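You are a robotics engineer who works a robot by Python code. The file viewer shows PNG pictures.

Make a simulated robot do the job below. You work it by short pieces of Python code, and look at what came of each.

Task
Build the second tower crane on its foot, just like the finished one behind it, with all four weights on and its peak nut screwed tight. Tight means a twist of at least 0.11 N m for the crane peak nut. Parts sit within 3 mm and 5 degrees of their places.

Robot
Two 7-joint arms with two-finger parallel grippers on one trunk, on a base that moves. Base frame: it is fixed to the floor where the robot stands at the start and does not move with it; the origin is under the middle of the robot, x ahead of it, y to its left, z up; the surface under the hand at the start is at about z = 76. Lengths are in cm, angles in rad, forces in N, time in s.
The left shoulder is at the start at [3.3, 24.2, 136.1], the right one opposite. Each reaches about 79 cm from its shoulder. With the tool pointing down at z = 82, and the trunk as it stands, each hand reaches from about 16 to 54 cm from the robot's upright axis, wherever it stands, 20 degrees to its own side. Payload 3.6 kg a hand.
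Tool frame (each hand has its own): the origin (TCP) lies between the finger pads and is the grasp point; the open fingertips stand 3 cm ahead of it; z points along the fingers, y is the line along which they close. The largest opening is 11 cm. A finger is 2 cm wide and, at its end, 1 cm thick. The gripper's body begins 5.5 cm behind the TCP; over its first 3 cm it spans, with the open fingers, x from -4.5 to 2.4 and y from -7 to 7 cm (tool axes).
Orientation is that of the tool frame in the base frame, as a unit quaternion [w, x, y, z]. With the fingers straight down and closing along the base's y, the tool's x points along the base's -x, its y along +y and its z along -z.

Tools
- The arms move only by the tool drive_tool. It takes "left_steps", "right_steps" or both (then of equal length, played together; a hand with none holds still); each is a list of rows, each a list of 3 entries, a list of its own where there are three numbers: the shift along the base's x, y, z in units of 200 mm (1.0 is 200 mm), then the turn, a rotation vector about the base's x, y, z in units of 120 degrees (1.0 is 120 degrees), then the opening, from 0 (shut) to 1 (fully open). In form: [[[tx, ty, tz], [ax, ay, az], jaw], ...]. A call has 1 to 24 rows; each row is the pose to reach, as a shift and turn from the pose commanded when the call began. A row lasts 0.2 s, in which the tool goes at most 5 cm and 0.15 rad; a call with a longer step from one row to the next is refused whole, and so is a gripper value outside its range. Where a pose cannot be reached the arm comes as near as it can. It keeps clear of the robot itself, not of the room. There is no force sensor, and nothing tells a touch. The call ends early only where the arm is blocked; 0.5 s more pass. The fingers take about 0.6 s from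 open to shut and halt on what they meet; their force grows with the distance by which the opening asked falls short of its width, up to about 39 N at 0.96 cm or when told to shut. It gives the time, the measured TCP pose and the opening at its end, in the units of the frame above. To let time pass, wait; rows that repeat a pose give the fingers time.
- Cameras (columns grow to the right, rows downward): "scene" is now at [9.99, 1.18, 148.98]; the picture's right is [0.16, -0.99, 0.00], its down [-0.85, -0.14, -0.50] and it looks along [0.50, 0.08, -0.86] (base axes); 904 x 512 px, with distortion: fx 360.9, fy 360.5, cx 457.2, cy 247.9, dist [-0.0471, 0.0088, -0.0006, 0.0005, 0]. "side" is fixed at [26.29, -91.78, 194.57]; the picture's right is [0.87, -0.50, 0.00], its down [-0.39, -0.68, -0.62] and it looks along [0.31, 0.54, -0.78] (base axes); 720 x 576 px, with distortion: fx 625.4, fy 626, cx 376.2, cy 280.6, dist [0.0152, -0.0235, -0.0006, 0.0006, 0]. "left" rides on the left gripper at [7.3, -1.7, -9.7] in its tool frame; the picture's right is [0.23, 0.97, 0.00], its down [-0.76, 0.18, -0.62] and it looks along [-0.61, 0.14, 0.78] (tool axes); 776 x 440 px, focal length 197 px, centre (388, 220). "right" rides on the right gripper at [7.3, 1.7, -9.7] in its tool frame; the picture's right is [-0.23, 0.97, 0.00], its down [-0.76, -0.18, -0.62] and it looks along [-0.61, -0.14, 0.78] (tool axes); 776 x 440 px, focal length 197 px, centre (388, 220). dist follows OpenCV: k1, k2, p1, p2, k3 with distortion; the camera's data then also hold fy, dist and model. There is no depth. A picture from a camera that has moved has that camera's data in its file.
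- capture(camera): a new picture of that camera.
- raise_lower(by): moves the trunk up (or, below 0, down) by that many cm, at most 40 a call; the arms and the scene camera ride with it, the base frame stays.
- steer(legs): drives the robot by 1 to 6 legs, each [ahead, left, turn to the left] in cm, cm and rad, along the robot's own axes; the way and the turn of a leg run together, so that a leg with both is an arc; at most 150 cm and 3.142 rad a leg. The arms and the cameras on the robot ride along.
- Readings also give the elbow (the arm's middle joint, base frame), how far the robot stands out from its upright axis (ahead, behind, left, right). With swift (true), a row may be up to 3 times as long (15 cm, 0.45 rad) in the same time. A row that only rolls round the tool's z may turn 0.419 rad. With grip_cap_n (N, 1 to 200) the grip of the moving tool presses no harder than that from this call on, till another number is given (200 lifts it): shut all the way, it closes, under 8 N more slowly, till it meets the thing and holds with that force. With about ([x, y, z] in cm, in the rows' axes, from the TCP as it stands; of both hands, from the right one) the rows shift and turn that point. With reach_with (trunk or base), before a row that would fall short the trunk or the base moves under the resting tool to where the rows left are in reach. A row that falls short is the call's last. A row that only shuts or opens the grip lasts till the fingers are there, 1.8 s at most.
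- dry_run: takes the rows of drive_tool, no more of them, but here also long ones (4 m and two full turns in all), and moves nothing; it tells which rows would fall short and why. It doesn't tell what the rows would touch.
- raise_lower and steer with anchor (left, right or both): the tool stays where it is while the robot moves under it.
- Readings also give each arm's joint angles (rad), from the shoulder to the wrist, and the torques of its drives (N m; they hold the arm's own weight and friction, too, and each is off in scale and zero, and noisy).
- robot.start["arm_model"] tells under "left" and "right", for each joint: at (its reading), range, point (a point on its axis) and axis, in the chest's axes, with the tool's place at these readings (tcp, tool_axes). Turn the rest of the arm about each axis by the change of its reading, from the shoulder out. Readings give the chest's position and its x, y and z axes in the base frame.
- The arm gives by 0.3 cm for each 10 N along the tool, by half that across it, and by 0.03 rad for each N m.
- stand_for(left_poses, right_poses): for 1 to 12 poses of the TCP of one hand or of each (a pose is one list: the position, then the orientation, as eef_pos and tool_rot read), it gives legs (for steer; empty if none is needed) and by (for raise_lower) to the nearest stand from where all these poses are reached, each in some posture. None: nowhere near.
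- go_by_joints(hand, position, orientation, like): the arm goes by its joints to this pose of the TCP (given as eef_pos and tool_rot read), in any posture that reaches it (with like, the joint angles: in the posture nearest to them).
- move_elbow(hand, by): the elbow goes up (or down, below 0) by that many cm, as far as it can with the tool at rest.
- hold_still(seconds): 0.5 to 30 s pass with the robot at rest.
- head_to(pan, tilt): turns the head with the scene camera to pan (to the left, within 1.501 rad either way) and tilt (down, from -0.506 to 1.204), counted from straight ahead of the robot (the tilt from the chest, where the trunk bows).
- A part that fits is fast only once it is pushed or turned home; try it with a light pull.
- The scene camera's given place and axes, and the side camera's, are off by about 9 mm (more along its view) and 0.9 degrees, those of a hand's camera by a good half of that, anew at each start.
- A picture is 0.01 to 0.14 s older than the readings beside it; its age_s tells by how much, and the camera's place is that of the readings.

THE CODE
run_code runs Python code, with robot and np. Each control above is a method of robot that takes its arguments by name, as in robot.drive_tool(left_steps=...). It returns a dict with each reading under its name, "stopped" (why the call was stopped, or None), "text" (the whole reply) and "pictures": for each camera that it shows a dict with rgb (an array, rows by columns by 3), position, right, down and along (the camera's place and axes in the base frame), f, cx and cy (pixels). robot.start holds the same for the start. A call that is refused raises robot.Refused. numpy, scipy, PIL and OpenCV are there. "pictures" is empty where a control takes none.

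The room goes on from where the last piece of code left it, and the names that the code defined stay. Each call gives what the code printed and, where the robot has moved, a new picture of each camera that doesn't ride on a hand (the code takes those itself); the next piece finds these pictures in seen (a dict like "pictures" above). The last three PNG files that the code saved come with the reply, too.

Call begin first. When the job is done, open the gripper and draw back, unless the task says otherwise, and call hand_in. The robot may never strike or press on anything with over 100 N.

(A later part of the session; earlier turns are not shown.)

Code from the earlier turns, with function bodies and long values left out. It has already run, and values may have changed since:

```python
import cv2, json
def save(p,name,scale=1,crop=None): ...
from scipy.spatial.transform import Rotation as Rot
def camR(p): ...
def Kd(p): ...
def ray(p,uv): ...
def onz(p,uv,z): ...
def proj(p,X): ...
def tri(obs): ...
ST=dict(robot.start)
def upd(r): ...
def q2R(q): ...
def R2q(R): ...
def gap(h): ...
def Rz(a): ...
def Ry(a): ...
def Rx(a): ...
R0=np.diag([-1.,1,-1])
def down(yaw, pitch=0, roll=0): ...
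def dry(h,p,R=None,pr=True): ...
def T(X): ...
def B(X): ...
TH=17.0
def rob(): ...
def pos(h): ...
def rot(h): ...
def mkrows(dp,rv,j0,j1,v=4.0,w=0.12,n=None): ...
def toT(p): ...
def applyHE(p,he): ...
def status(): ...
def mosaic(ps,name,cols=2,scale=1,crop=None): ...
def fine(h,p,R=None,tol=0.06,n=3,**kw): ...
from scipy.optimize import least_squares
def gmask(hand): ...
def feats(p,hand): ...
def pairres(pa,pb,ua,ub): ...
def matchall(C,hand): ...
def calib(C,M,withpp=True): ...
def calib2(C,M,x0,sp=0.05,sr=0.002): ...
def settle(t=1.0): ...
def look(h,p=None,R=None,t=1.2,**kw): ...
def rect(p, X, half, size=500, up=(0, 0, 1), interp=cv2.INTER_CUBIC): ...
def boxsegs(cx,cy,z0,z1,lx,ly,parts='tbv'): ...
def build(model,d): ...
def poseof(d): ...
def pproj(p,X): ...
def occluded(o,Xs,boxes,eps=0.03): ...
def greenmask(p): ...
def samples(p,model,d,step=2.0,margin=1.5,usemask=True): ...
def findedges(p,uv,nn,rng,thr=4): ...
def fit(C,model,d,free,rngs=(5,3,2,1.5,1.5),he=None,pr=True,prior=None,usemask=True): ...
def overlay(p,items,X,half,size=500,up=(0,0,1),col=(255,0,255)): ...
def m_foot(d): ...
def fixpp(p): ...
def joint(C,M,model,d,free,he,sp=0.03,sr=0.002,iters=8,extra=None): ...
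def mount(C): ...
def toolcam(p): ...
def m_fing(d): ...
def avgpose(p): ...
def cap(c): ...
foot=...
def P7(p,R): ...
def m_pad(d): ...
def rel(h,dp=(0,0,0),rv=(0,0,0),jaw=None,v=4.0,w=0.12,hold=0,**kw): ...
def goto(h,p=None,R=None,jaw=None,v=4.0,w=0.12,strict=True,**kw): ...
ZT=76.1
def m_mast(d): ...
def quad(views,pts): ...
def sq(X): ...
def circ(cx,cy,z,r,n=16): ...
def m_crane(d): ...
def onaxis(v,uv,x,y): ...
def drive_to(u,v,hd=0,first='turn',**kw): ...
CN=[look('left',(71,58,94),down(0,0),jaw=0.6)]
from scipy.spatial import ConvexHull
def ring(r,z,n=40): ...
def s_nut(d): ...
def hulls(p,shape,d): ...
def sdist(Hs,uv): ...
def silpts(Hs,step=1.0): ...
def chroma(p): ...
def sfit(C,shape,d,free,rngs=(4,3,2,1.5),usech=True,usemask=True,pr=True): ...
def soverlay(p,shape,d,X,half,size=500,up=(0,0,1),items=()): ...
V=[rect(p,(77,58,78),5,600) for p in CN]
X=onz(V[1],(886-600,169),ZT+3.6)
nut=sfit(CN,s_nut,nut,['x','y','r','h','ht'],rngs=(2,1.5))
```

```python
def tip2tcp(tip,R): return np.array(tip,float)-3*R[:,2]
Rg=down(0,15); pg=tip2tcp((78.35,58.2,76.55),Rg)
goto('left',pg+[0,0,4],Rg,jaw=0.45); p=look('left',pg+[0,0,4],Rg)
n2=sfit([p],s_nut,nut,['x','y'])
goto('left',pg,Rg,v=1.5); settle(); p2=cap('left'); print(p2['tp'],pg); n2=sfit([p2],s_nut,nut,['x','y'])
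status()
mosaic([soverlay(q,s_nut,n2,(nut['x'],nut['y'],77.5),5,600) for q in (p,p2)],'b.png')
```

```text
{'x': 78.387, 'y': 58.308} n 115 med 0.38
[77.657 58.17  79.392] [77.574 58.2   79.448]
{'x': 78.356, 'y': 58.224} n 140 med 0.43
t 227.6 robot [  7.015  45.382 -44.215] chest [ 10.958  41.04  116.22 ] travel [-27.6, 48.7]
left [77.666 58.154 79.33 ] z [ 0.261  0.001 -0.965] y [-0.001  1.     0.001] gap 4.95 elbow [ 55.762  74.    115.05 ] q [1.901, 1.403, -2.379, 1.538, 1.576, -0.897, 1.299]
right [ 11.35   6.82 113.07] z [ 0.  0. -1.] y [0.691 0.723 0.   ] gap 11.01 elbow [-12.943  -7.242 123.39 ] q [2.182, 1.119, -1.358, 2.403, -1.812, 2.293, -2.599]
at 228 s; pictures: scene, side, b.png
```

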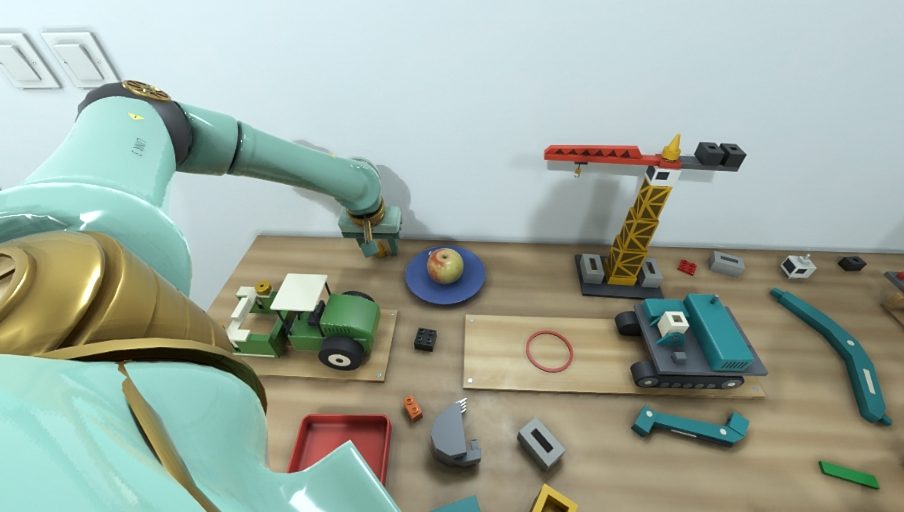

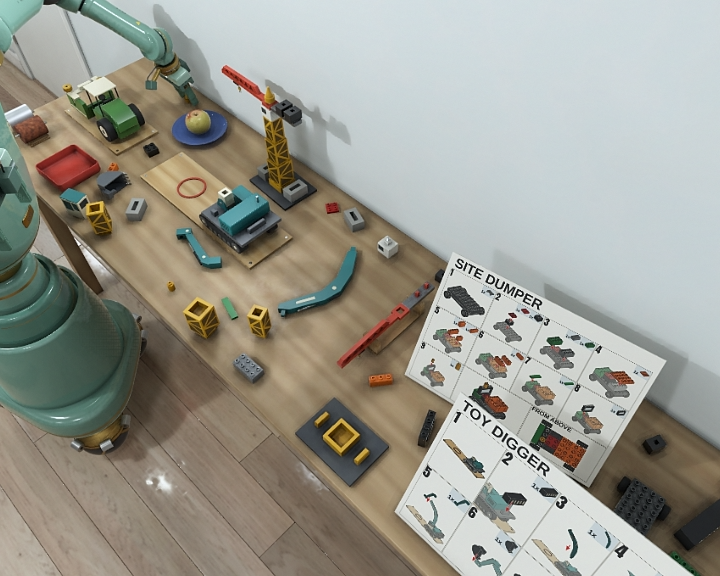

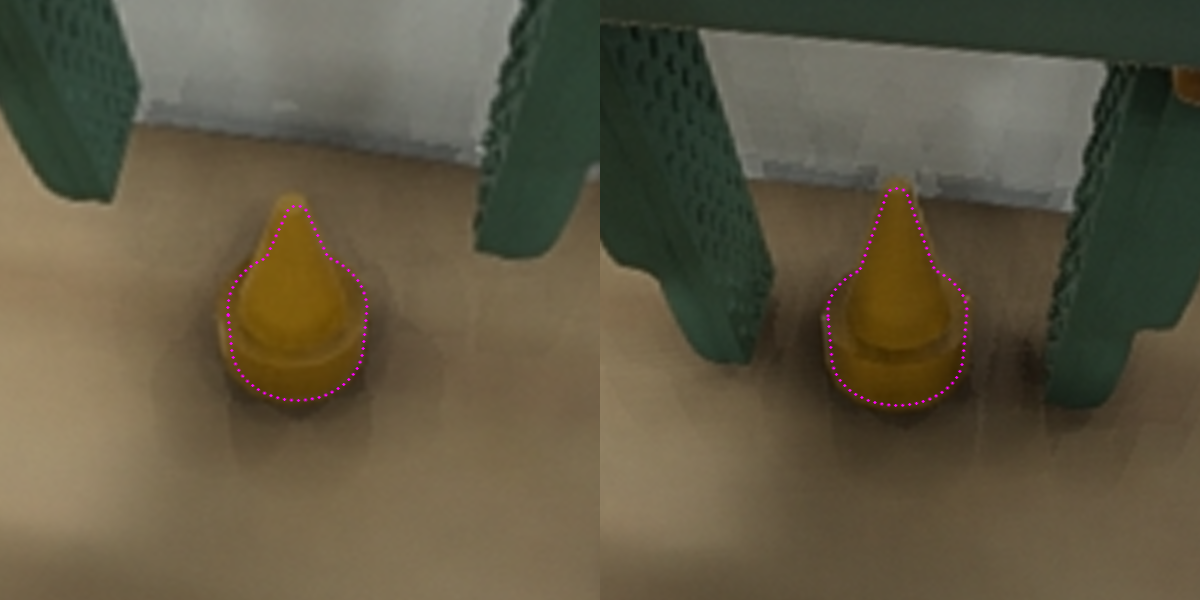

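```python
def grip(h,cap_n=15,jaw=0.0):
    r=rel(h,jaw=jaw,hold=3,grip_cap_n=cap_n); settle(0.6); print('gap',gap(h)); return r
grip('left',12)
p1=cap('left')
rel('left',(-1,0,4),v=1.5); settle(); p2=cap('left'); print(gap('left'))
mosaic([rect(toolcam(q),(0,0,2),4,600,up=(0,0,-1)) for q in (p1,p2)],'b.png')
```

```text
gap 2.41
2.41
at 233 s; pictures: scene, side, b.png
```

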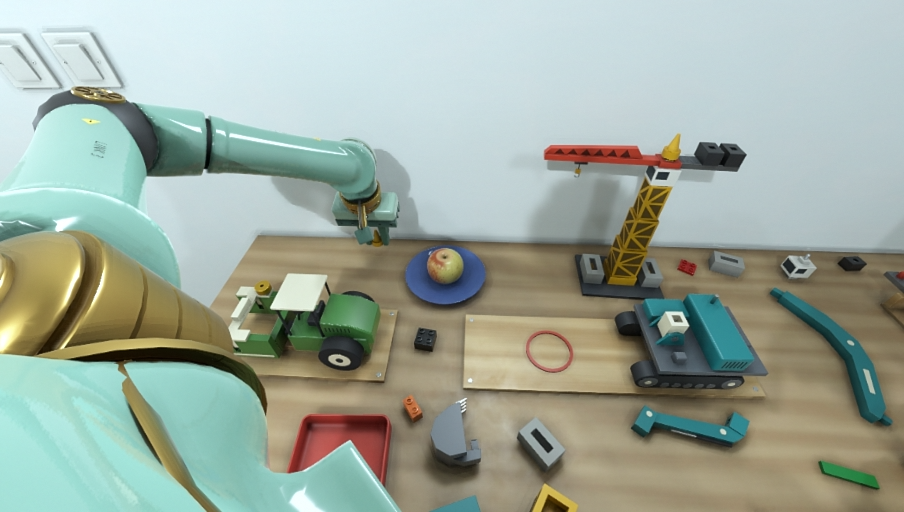

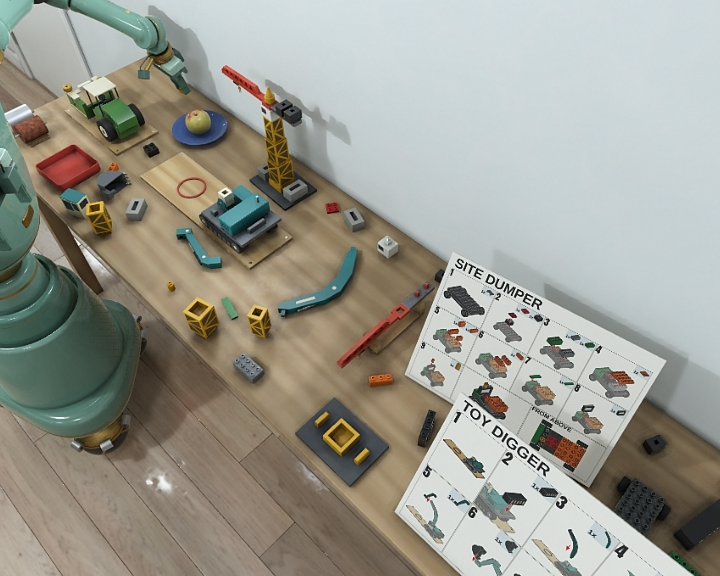

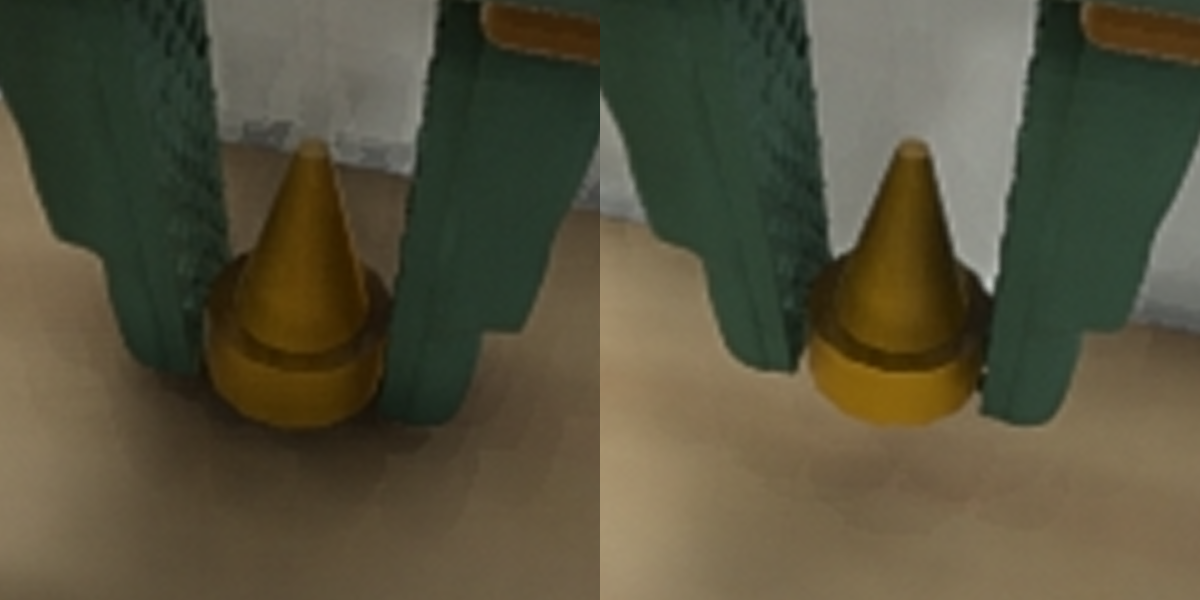

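```python
NUTGRIP=dict(R=Rg,z=p1['tp'][2],off=(np.array([n2['x'],n2['y'],ZT])-p1['tp'])@p1['tR'])
print(NUTGRIP)
goto('left',(72,58,100),Rg,v=3)
goto('left',(48,48,106),down(-35,15),v=3)
upd(robot.raise_lower(by=10))
drive_to(0,42,0,first='move')
upd(robot.head_to(pan=0,tilt=0.95))
status()
```

```text
{'R': array([[-0.966,  0.   ,  0.259],
       [ 0.   ,  1.   ,  0.   ],
       [-0.259,  0.   , -0.966]]), 'z': np.float64(79.36818817330004), 'off': array([0.102, 0.076, 3.356])}
>> ['left hand out of reach, approached as far as the arm can: row 6 (row 6: joint 4 at its end (1 is at the shoulder); short by 0.8 cm and 0.017 rad)']
goto left off 9.84 0.224 [ 56.854  51.644 103.75 ]
Traceback (most recent call last):
  File "code34", line 5, in <module>
    goto('left',(48,48,106),down(-35,15),v=3)
    ~~~~^^^^^^^^^^^^^^^^^^^^^^^^^^^^^^^^^^^^^
  File "code21", line 23, in goto
    if strict and (e>1.2 or ea>0.06): raise RuntimeError('fell short')
                                      ^^^^^^^^^^^^^^^^^^^^^^^^^^^^^^^^
RuntimeError: fell short
at 236 s; pictures: scene, side
```

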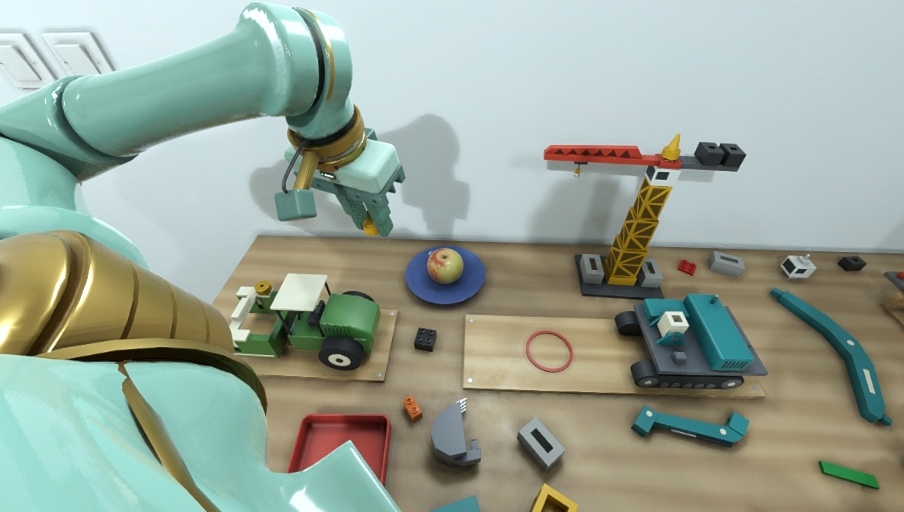

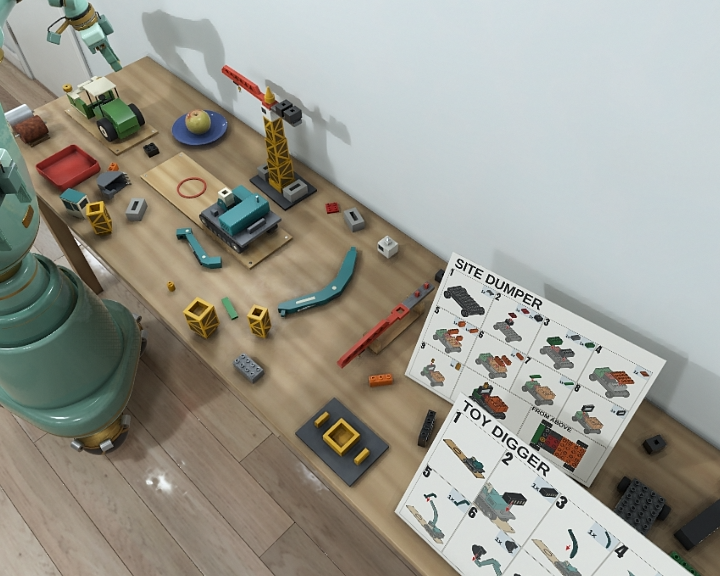

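```python
upd(robot.raise_lower(by=15))
drive_to(0,42,0,first='move')
upd(robot.head_to(pan=0,tilt=0.95))
goto('left',(38,66,112),down(0,15),v=3)
status()
CB=[look('right',(40,26,98),down(0),jaw=0.6)]
CB.append(look('right',(42,28,92),down(25)))
mosaic(CB,'a.png')
mosaic([rect(p,(37,29,79),9,760) for p in CB],'b.png')
```

```text
robot at [-0.253 41.926  0.074]
t 245.7 robot [-0.253 41.926 -0.04 ] chest [  1.736  41.935 131.44 ] travel [-42.7, 33.6]
left [ 37.911  66.094 112.01 ] z [ 0.265  0.    -0.964] y [0.003 1.    0.001] gap 2.41 elbow [ 20.746  90.739 122.57 ] q [1.056, 1.002, -0.951, 2.327, 1.95, -2.192, 1.922]
right [ 29.696  17.335 128.14 ] z [ 0.002 -0.    -1.   ] y [ 0.004  1.    -0.   ] gap 11.01 elbow [ 19.468  -8.148 138.28 ] q [2.021, 1.072, -1.396, 2.285, -1.923, 2.306, -2.695]
at 252 s; pictures: scene, side, a.png, b.png
```

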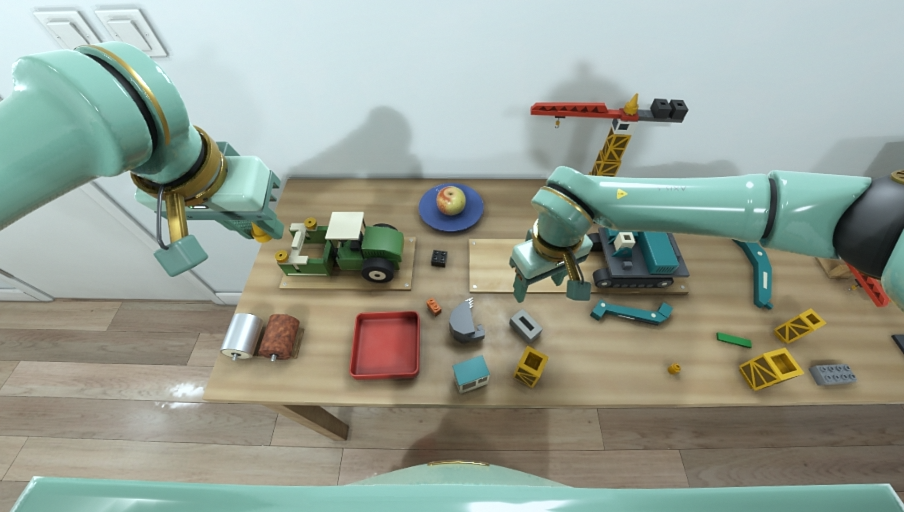

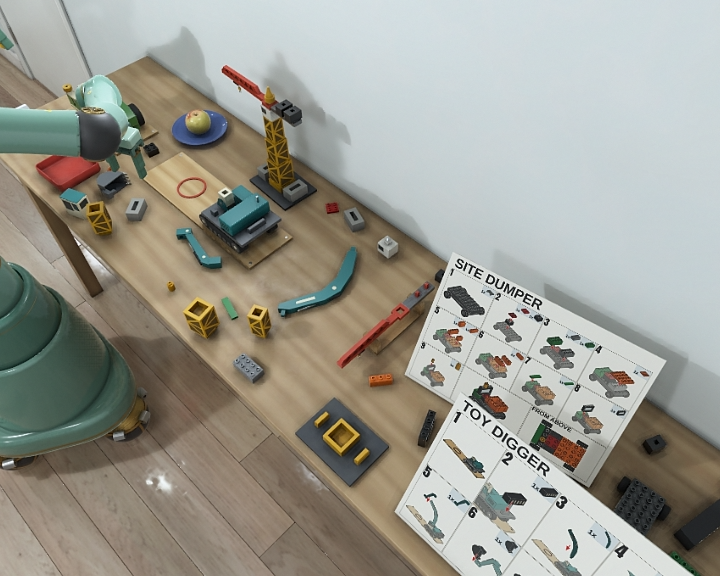

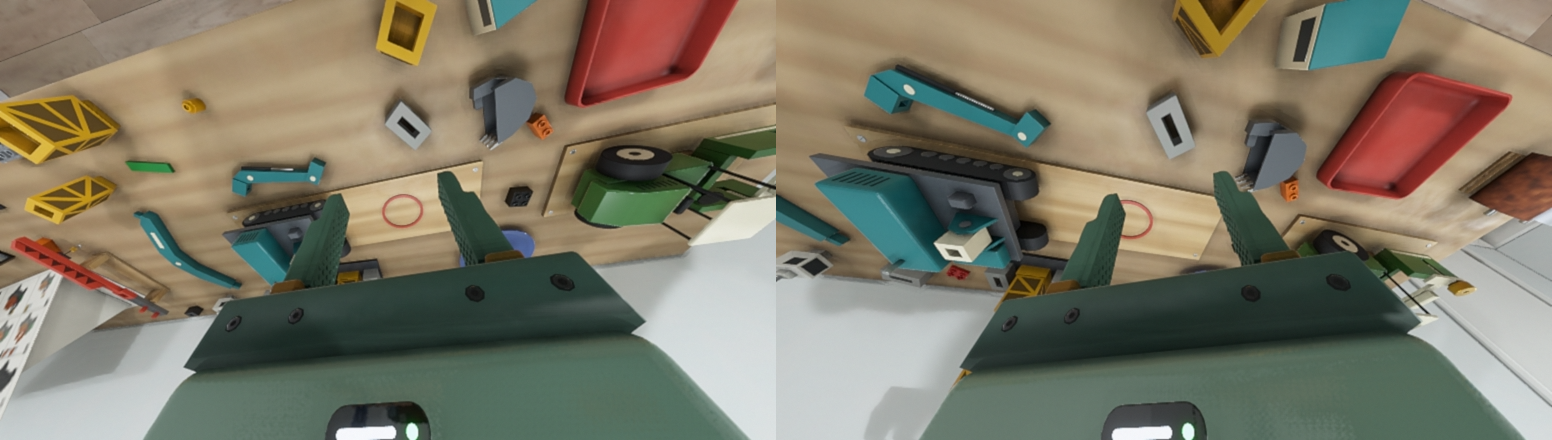

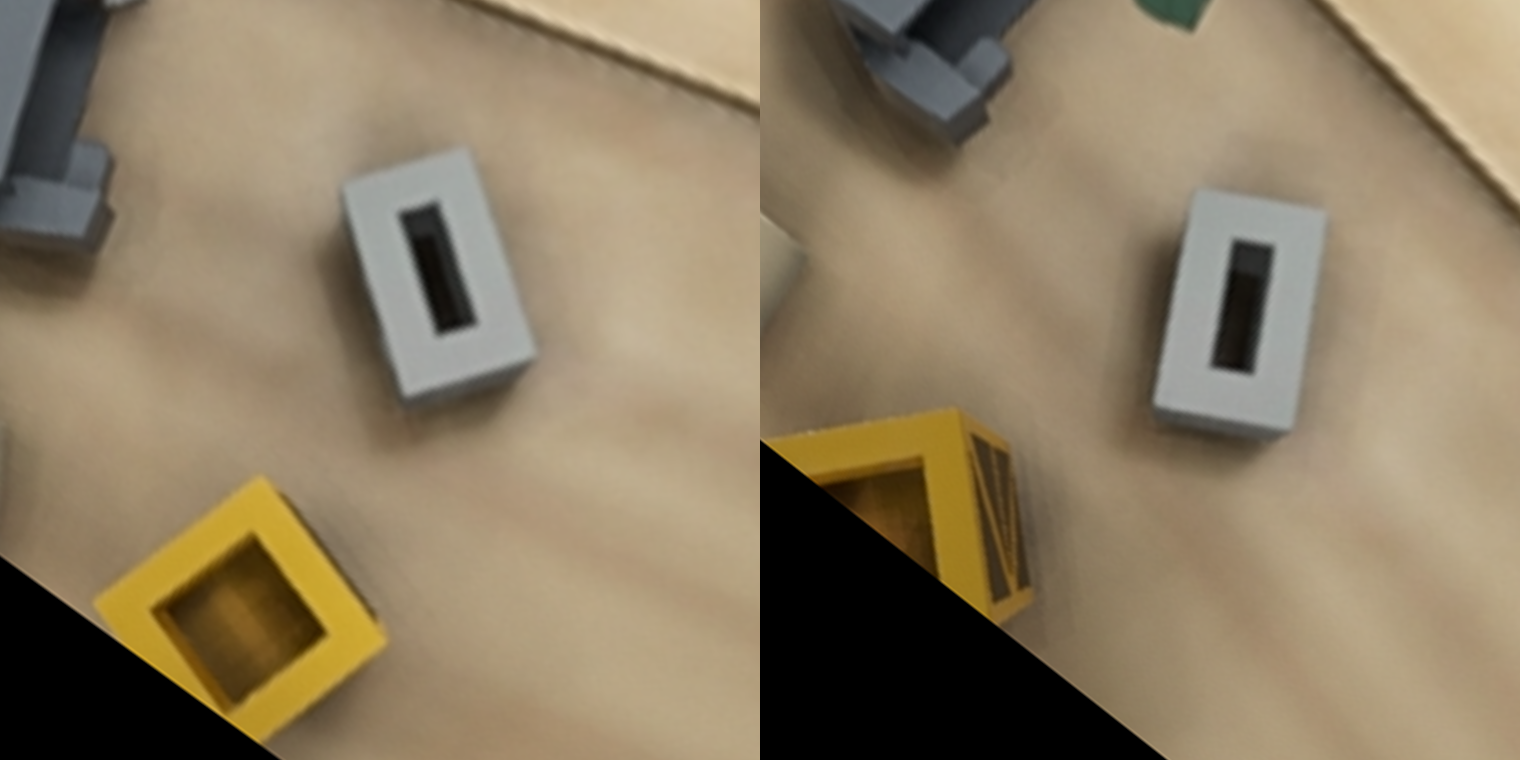

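```python
CB.append(look('right',(35,27,93),down(35,10)))
def m_bal(d): # origin: centre of top face; long side along x
    return [(0,0,-d['H'],0,d['lx'],d['ly'])],boxsegs(0,0,0,0,d['sx'],d['sy'],'t')
def initrect(v,pts,z):
    X=onz(v,pts,z); c=X.mean(0); e=np.roll(X,-1,0)-X; L=np.linalg.norm(e,axis=1)
    dv=(e[0]-e[2]); print('L',L)
    return dict(x=c[0],y=c[1],z=z,yaw=float(np.degrees(np.arctan2(dv[1],dv[0]))))
V=[rect(p,(37,29,79),9,760) for p in CB]
bal=dict(initrect(V[0],[(402,399),(342,186),(467,148),(538,357)],79.1),lx=5.4,ly=3.3,H=3.0,sx=3.3,sy=1.1)
bal=fit(CB,m_bal,bal,['x','y','z','yaw'],rngs=(3,2)); bal=fit(CB,m_bal,bal,list(bal),rngs=(2,1.5,1.5))
mid=dict(initrect(V[0],[(94,604),(262,476),(388,641),(217,773)],84.2),w=4.0,wi=2.5,H=6.8)
mid=fit([CB[0],CB[2]],m_mast,mid,['x','y','z','yaw'],rngs=(3,2)); mid=fit([CB[0],CB[2]],m_mast,mid,['x','y','z','yaw','w','wi'],rngs=(2,1.5))
mosaic([overlay(p,[(m_bal,bal),(m_mast,mid)],(36,29,80),9,520) for p in CB],'b.png',3)
```

```text
L [5.419 3.194 5.432 3.376]
{'x': 40.002, 'y': 28.741, 'z': 78.893, 'yaw': 38.624} n 378 med [0.26 0.25 0.28]
{'x': 40.12, 'y': 28.788, 'z': 78.567, 'yaw': 38.719, 'lx': 5.592, 'ly': 3.373, 'H': 2.597, 'sx': 3.23, 'sy': 1.039} n 364 med [0.19 0.14 0.14]
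L [3.913 3.888 3.913 3.845]
{'x': 30.94, 'y': 29.413, 'z': 83.972, 'yaw': -30.66} n 351 med [0.36 0.22]
{'x': 30.943, 'y': 29.412, 'z': 83.975, 'yaw': -30.562, 'w': 4.014, 'wi': 2.426} n 346 med [0.11 0.1 ]
at 254 s; pictures: scene, side, b.png
```

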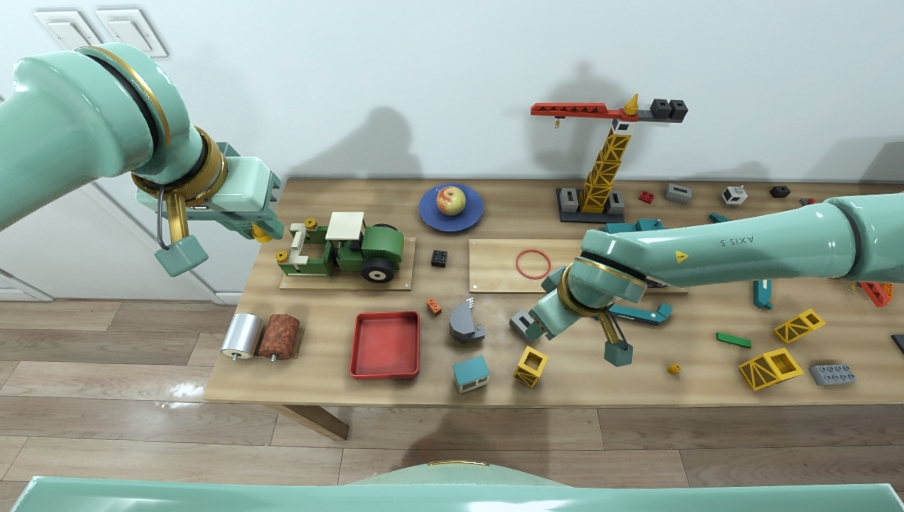

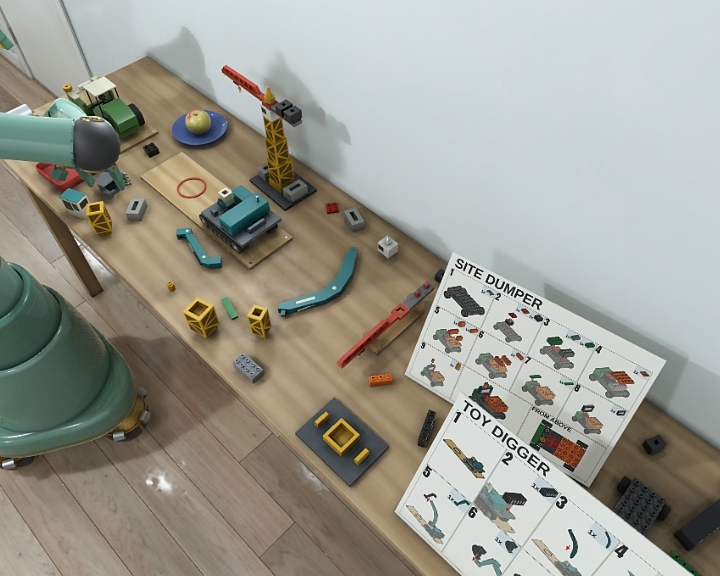

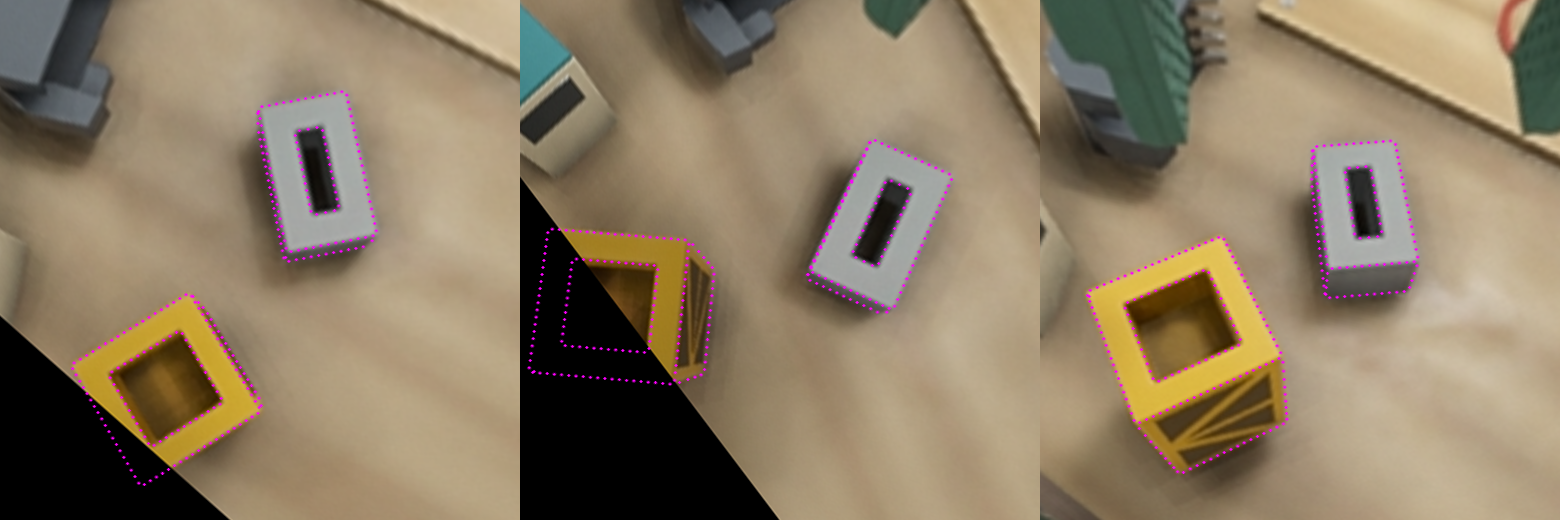

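```python
ZT=76.03
Rg=down(bal['yaw']-90); pg=np.array([bal['x'],bal['y'],ZT+3.7])
goto('right',(38,28,95),down(0),jaw=0.72)
goto('right',pg+[0,0,13],Rg)
p=look('right',pg+[0,0,4.5],Rg,v=3)
b2=fit([p],m_bal,bal,['x','y','yaw'],rngs=(3,2,1.5))
pg=np.array([(bal['x']+b2['x'])/2,(bal['y']+b2['y'])/2,ZT+3.7])
p2=look('right',pg,Rg,v=1.5)
b2=fit([p2],m_bal,bal,['x','y','yaw'],rngs=(3,2,1.5)); print(p2['tp'])
mosaic([overlay(q,[(m_bal,b2)],(bal['x'],bal['y'],78),7,600) for q in (p,p2)],'b.png')
```

```text
{'x': 40.039, 'y': 28.771, 'yaw': 38.788} n 178 med [0.19]
{'x': 40.088, 'y': 28.771, 'yaw': 38.917} n 224 med [0.16]
[39.992 28.767 79.727]
at 263 s; pictures: scene, side, b.png
```

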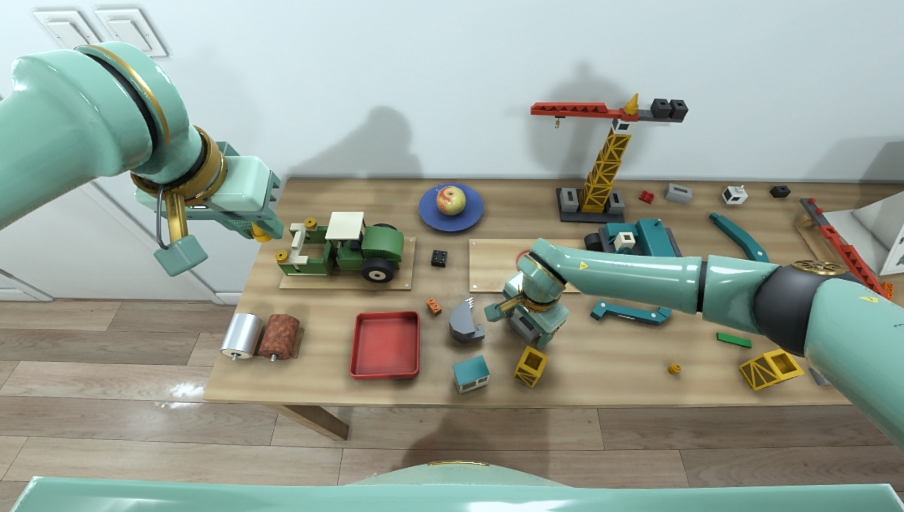

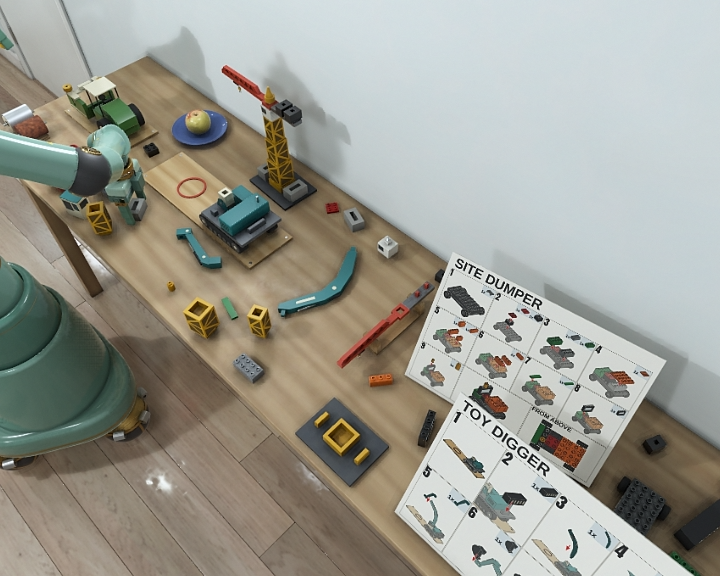

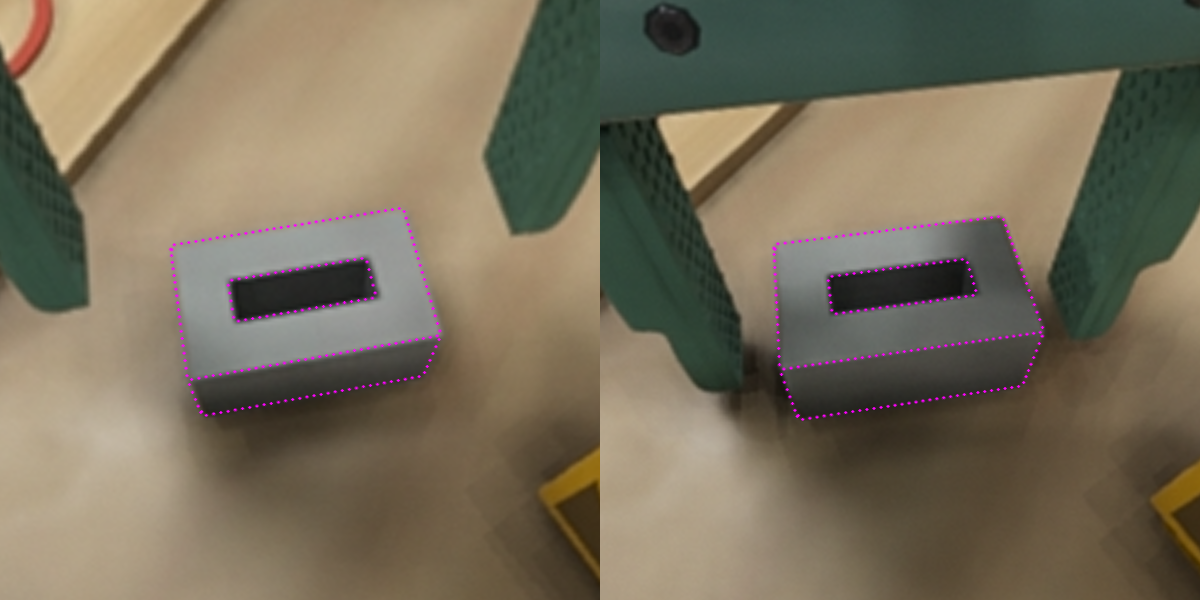

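```python
def handcam(p):
    q=toolcam(p)
    for k in('position','right','down','along'): q[k]=R0@q[k]
    return q
def tohand(p,d):
    Rh=p['tR']@R0; t,R=poseof(d); t2=(t-p['tp'])@Rh; R2=Rh.T@R
    return setpose(d,t2,R2)
def setpose(d,t,R):
    ry,rx,yaw=Rot.from_matrix(R).as_euler('YXZ',degrees=True)
    return {**d,'x':float(t[0]),'y':float(t[1]),'z':float(t[2]),'yaw':float(yaw),'rx':float(rx),'ry':float(ry)}
def toworld(p,d):
    Rh=p['tR']@R0; t,R=poseof(d); return setpose(d,p['tp']+Rh@t,Rh@R)
def show(d): print({k:round(d.get(k,0),3) for k in('x','y','z','yaw','rx','ry')})
grip('right',25)
p1=cap('right'); h0=tohand(p1,b2); show(h0)
rel('right',(0,0,10),v=2.5); settle(); p2=cap('right')
hb=fit([handcam(p2)],m_bal,h0,['x','y','yaw'],rngs=(3,2,1.5))
hb6=fit([handcam(p2)],m_bal,hb,['x','y','z','yaw','rx','ry'],rngs=(2,1.5))
mosaic([overlay(handcam(q),[(m_bal,hb)],(0,0,-2),5,600) for q in (p1,p2)],'b.png')
goto('right',(34,20,112),down(-40))
```

```text
gap 5.59
{'x': 0.012, 'y': 0.084, 'z': -1.145, 'yaw': 90.188, 'rx': -0.102, 'ry': 0.019}
{'x': 0.083, 'y': 0.027, 'yaw': 90.2} n 191 med [0.22]
{'x': 0.04, 'y': 0.033, 'z': -1.079, 'yaw': 90.769, 'rx': 1.016, 'ry': 0.058} n 191 med [0.17]
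at 269 s; pictures: scene, side, b.png
```

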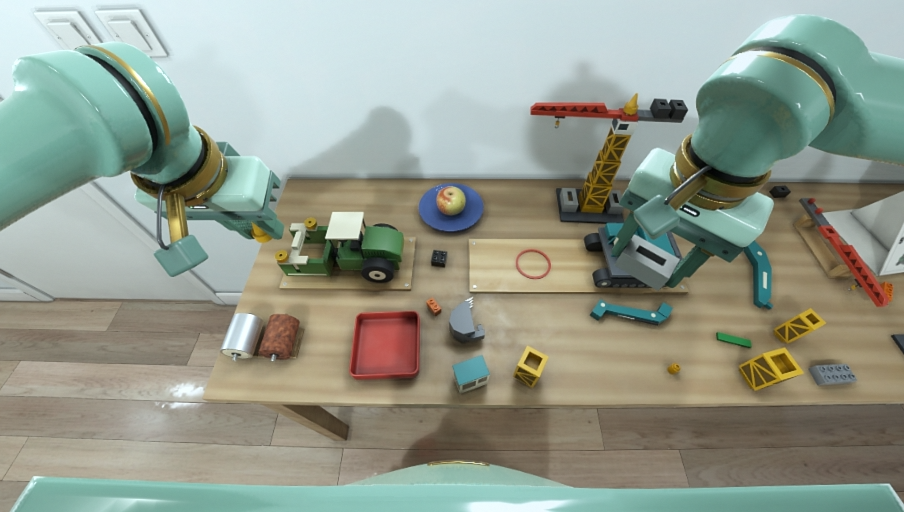

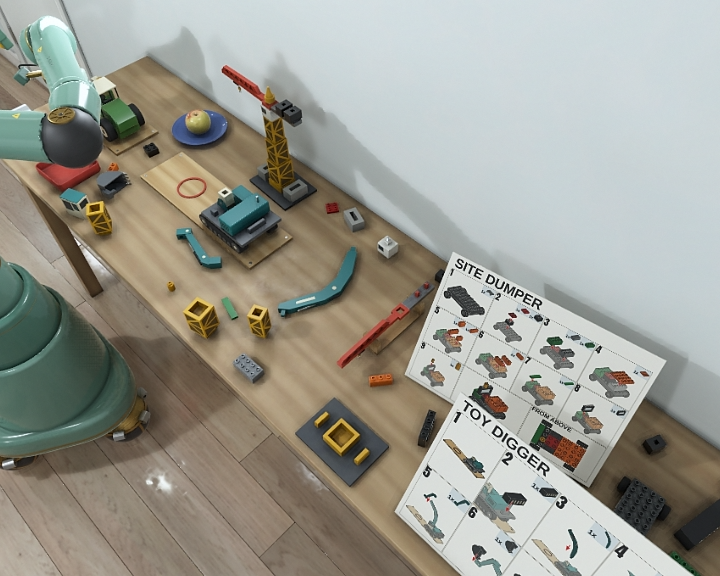

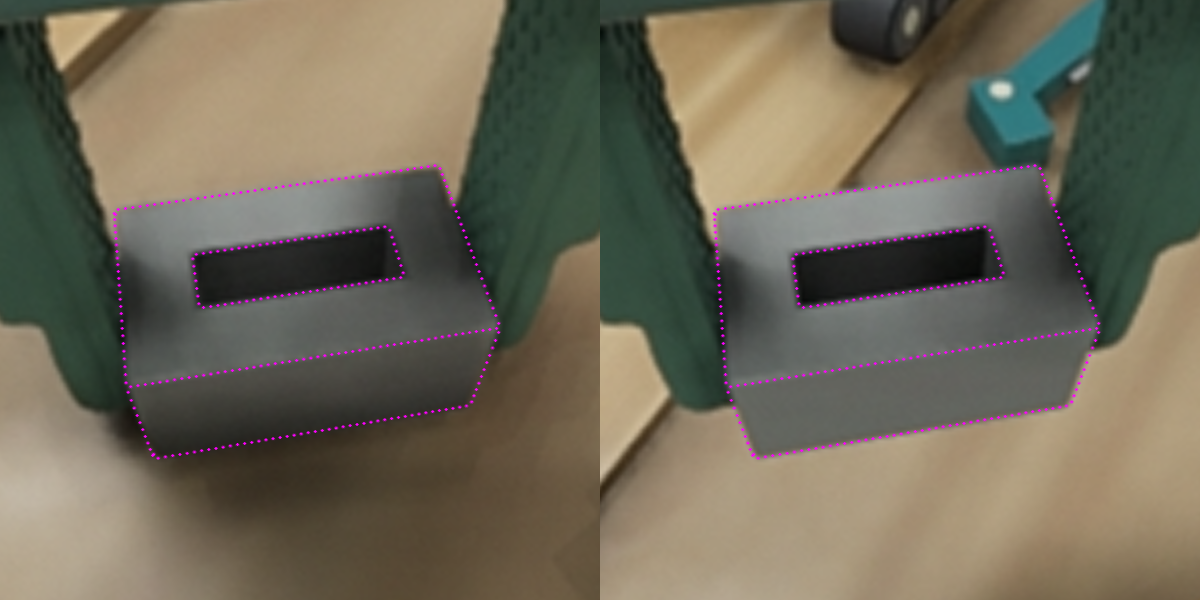

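```python
drive_to(-1,-8)
Rn=down(0,15); pn=np.array([36,12,ZT])-Rn@NUTGRIP['off']; print(pn)
p=look('left',pn+[0,0,8],Rn,v=3)
save(p,'a.png',1.5)
goto('left',pn+[0,0,1],Rn,v=2); settle(0.8)
goto('left',pn+[0,0,0.03],Rn,v=0.5); settle(0.6); print(pos('left'))
p1=cap('left')
rel('left',jaw=0.45,hold=3); settle(0.5); p2=cap('left')
rel('left',(-1,0,8),v=2); settle(); p3=cap('left')
nut=sfit([p3],s_nut,{**nut,'x':36,'y':12,'z':ZT},['x','y'])
mosaic([rect(q,(36,12,77.5),5,500) for q in (p1,p2,p3)],'b.png',3)
goto('left',(32,16,112),down(0))
```

```text
robot at [-0.861 -7.946 -0.212]
[35.23  11.924 79.298]
[35.125 12.005 79.43 ]
{'x': 35.777, 'y': 12.081} n 74 med 0.33
at 287 s; pictures: scene, side, a.png, b.png
```

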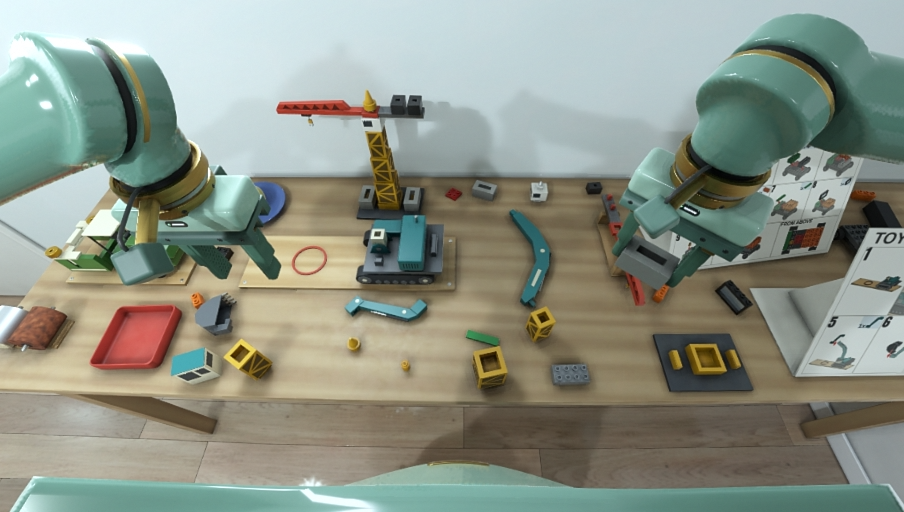

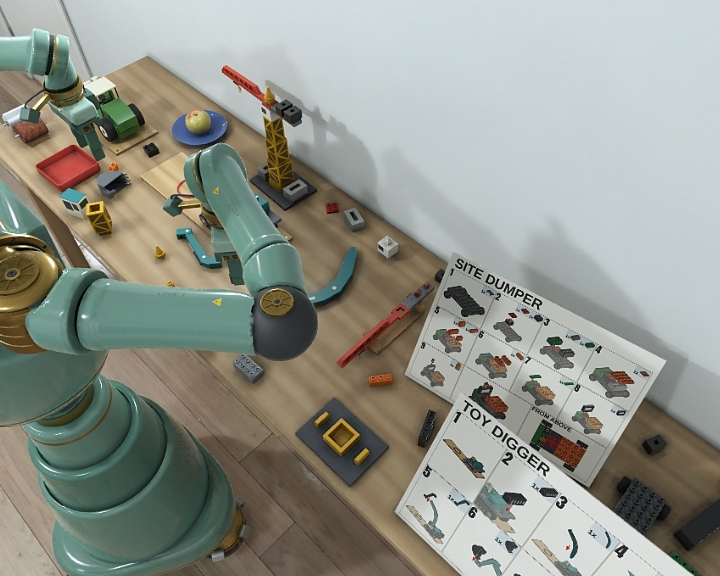

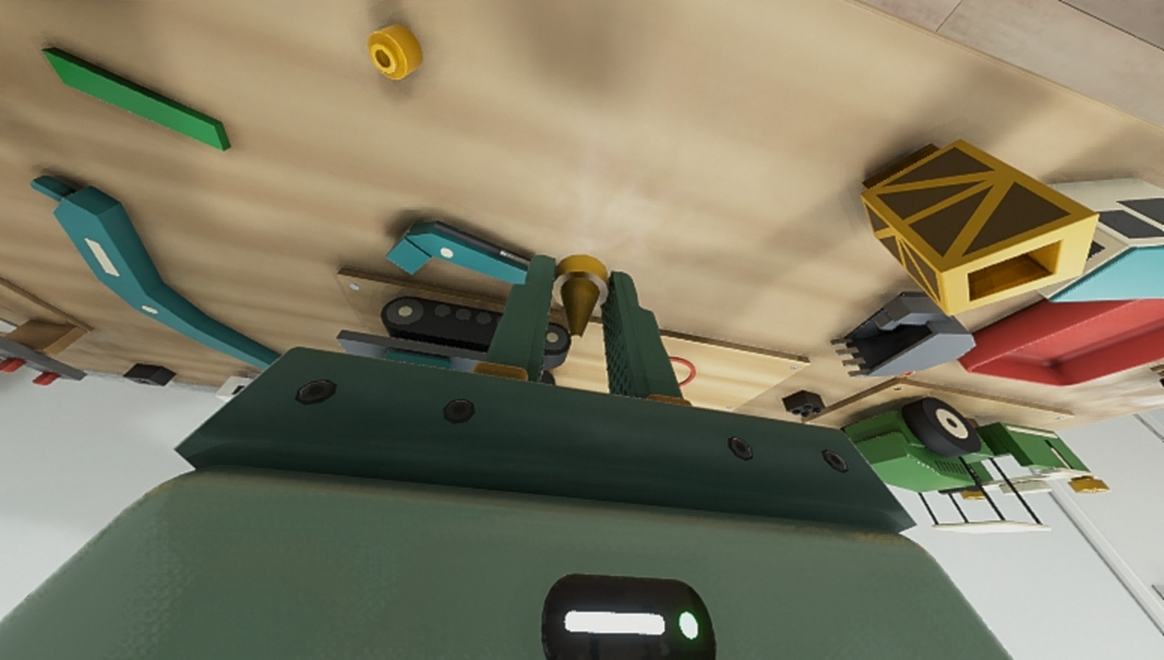

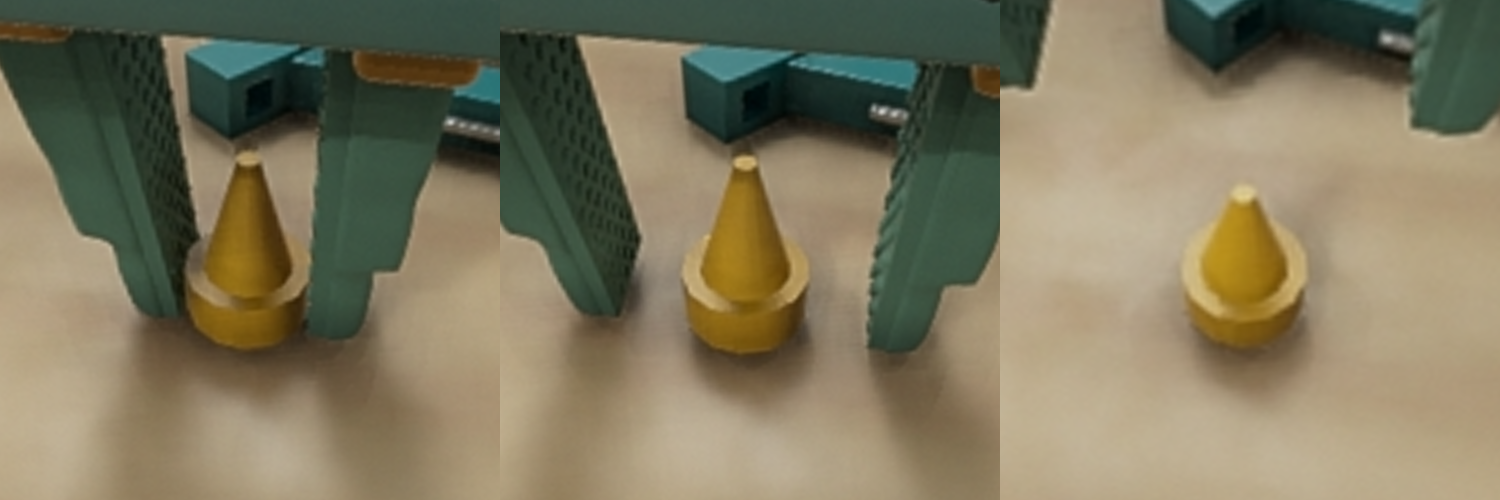

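```python
_samples=samples
def samples(p,model,d,step=2.0,margin=1.5,usemask=True):
    idx,fr,uv,nn=_samples(p,model,d,step,margin,usemask)
    if p.get('occ') and len(idx):
        _,S=build(model,d); t,R=poseof(d); X=(S[idx,0]+(S[idx,1]-S[idx,0])*fr[:,None])@R.T+t
        ok=np.ones(len(idx),bool)
        for m2,d2 in p['occ']:
            t2,R2=poseof(d2); ok&=~occluded((p['position']-t2)@R2,(X-t2)@R2,m2(d2)[0],eps=-0.2)
        return idx[ok],fr[ok],uv[ok],nn[ok]
    return idx,fr,uv,nn
foot.update(z=76.65,t=0.6)
drive_to(-5,-40)
Rp=down(-90)
goto('right',(32,-55,104),Rp)
p=look('right',(32.3,-60.2,88),Rp,v=3); status()
p['occ']=[(m_bal,toworld(p,hb))]
f1=fit([p],m_foot,foot,['x','y','yaw'],rngs=(5,3,2,1.5))
f2=fit([p],m_foot,f1,['x','y','z','yaw'],rngs=(2,1.5))
mosaic([overlay(p,[(m_foot,f1)],(32.3,-56,78),9,760),p['rgb']],'b.png')
```

```text
robot at [ -5.326 -40.712  -0.212]
t 295.0 robot [ -5.317 -40.683  -0.212] chest [ -3.211 -40.637 131.33 ] travel [-42.7, 33.6]
left [ 28.048 -16.376 111.92 ] z [-0.001 -0.008 -1.   ] y [ 0.004  1.    -0.008] gap 4.93 elbow [ 15.933   9.089 124.56 ] q [1.18, 1.04, -1.066, 2.327, 2.299, -2.255, 2.032]
right [ 32.17  -60.353  87.97 ] z [-0.    -0.003 -1.   ] y [ 1.    -0.001 -0.   ] gap 0.02 elbow [ 18.433 -84.01  116.5  ] q [0.983, 0.754, -1.548, 1.82, -2.595, 1.541, -0.881]
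{'x': 32.322, 'y': -54.599, 'yaw': -0.283} n 450 med [0.16]
{'x': 32.323, 'y': -54.598, 'z': 76.667, 'yaw': -0.317} n 456 med [0.16]
at 295 s; pictures: scene, side, b.png
```

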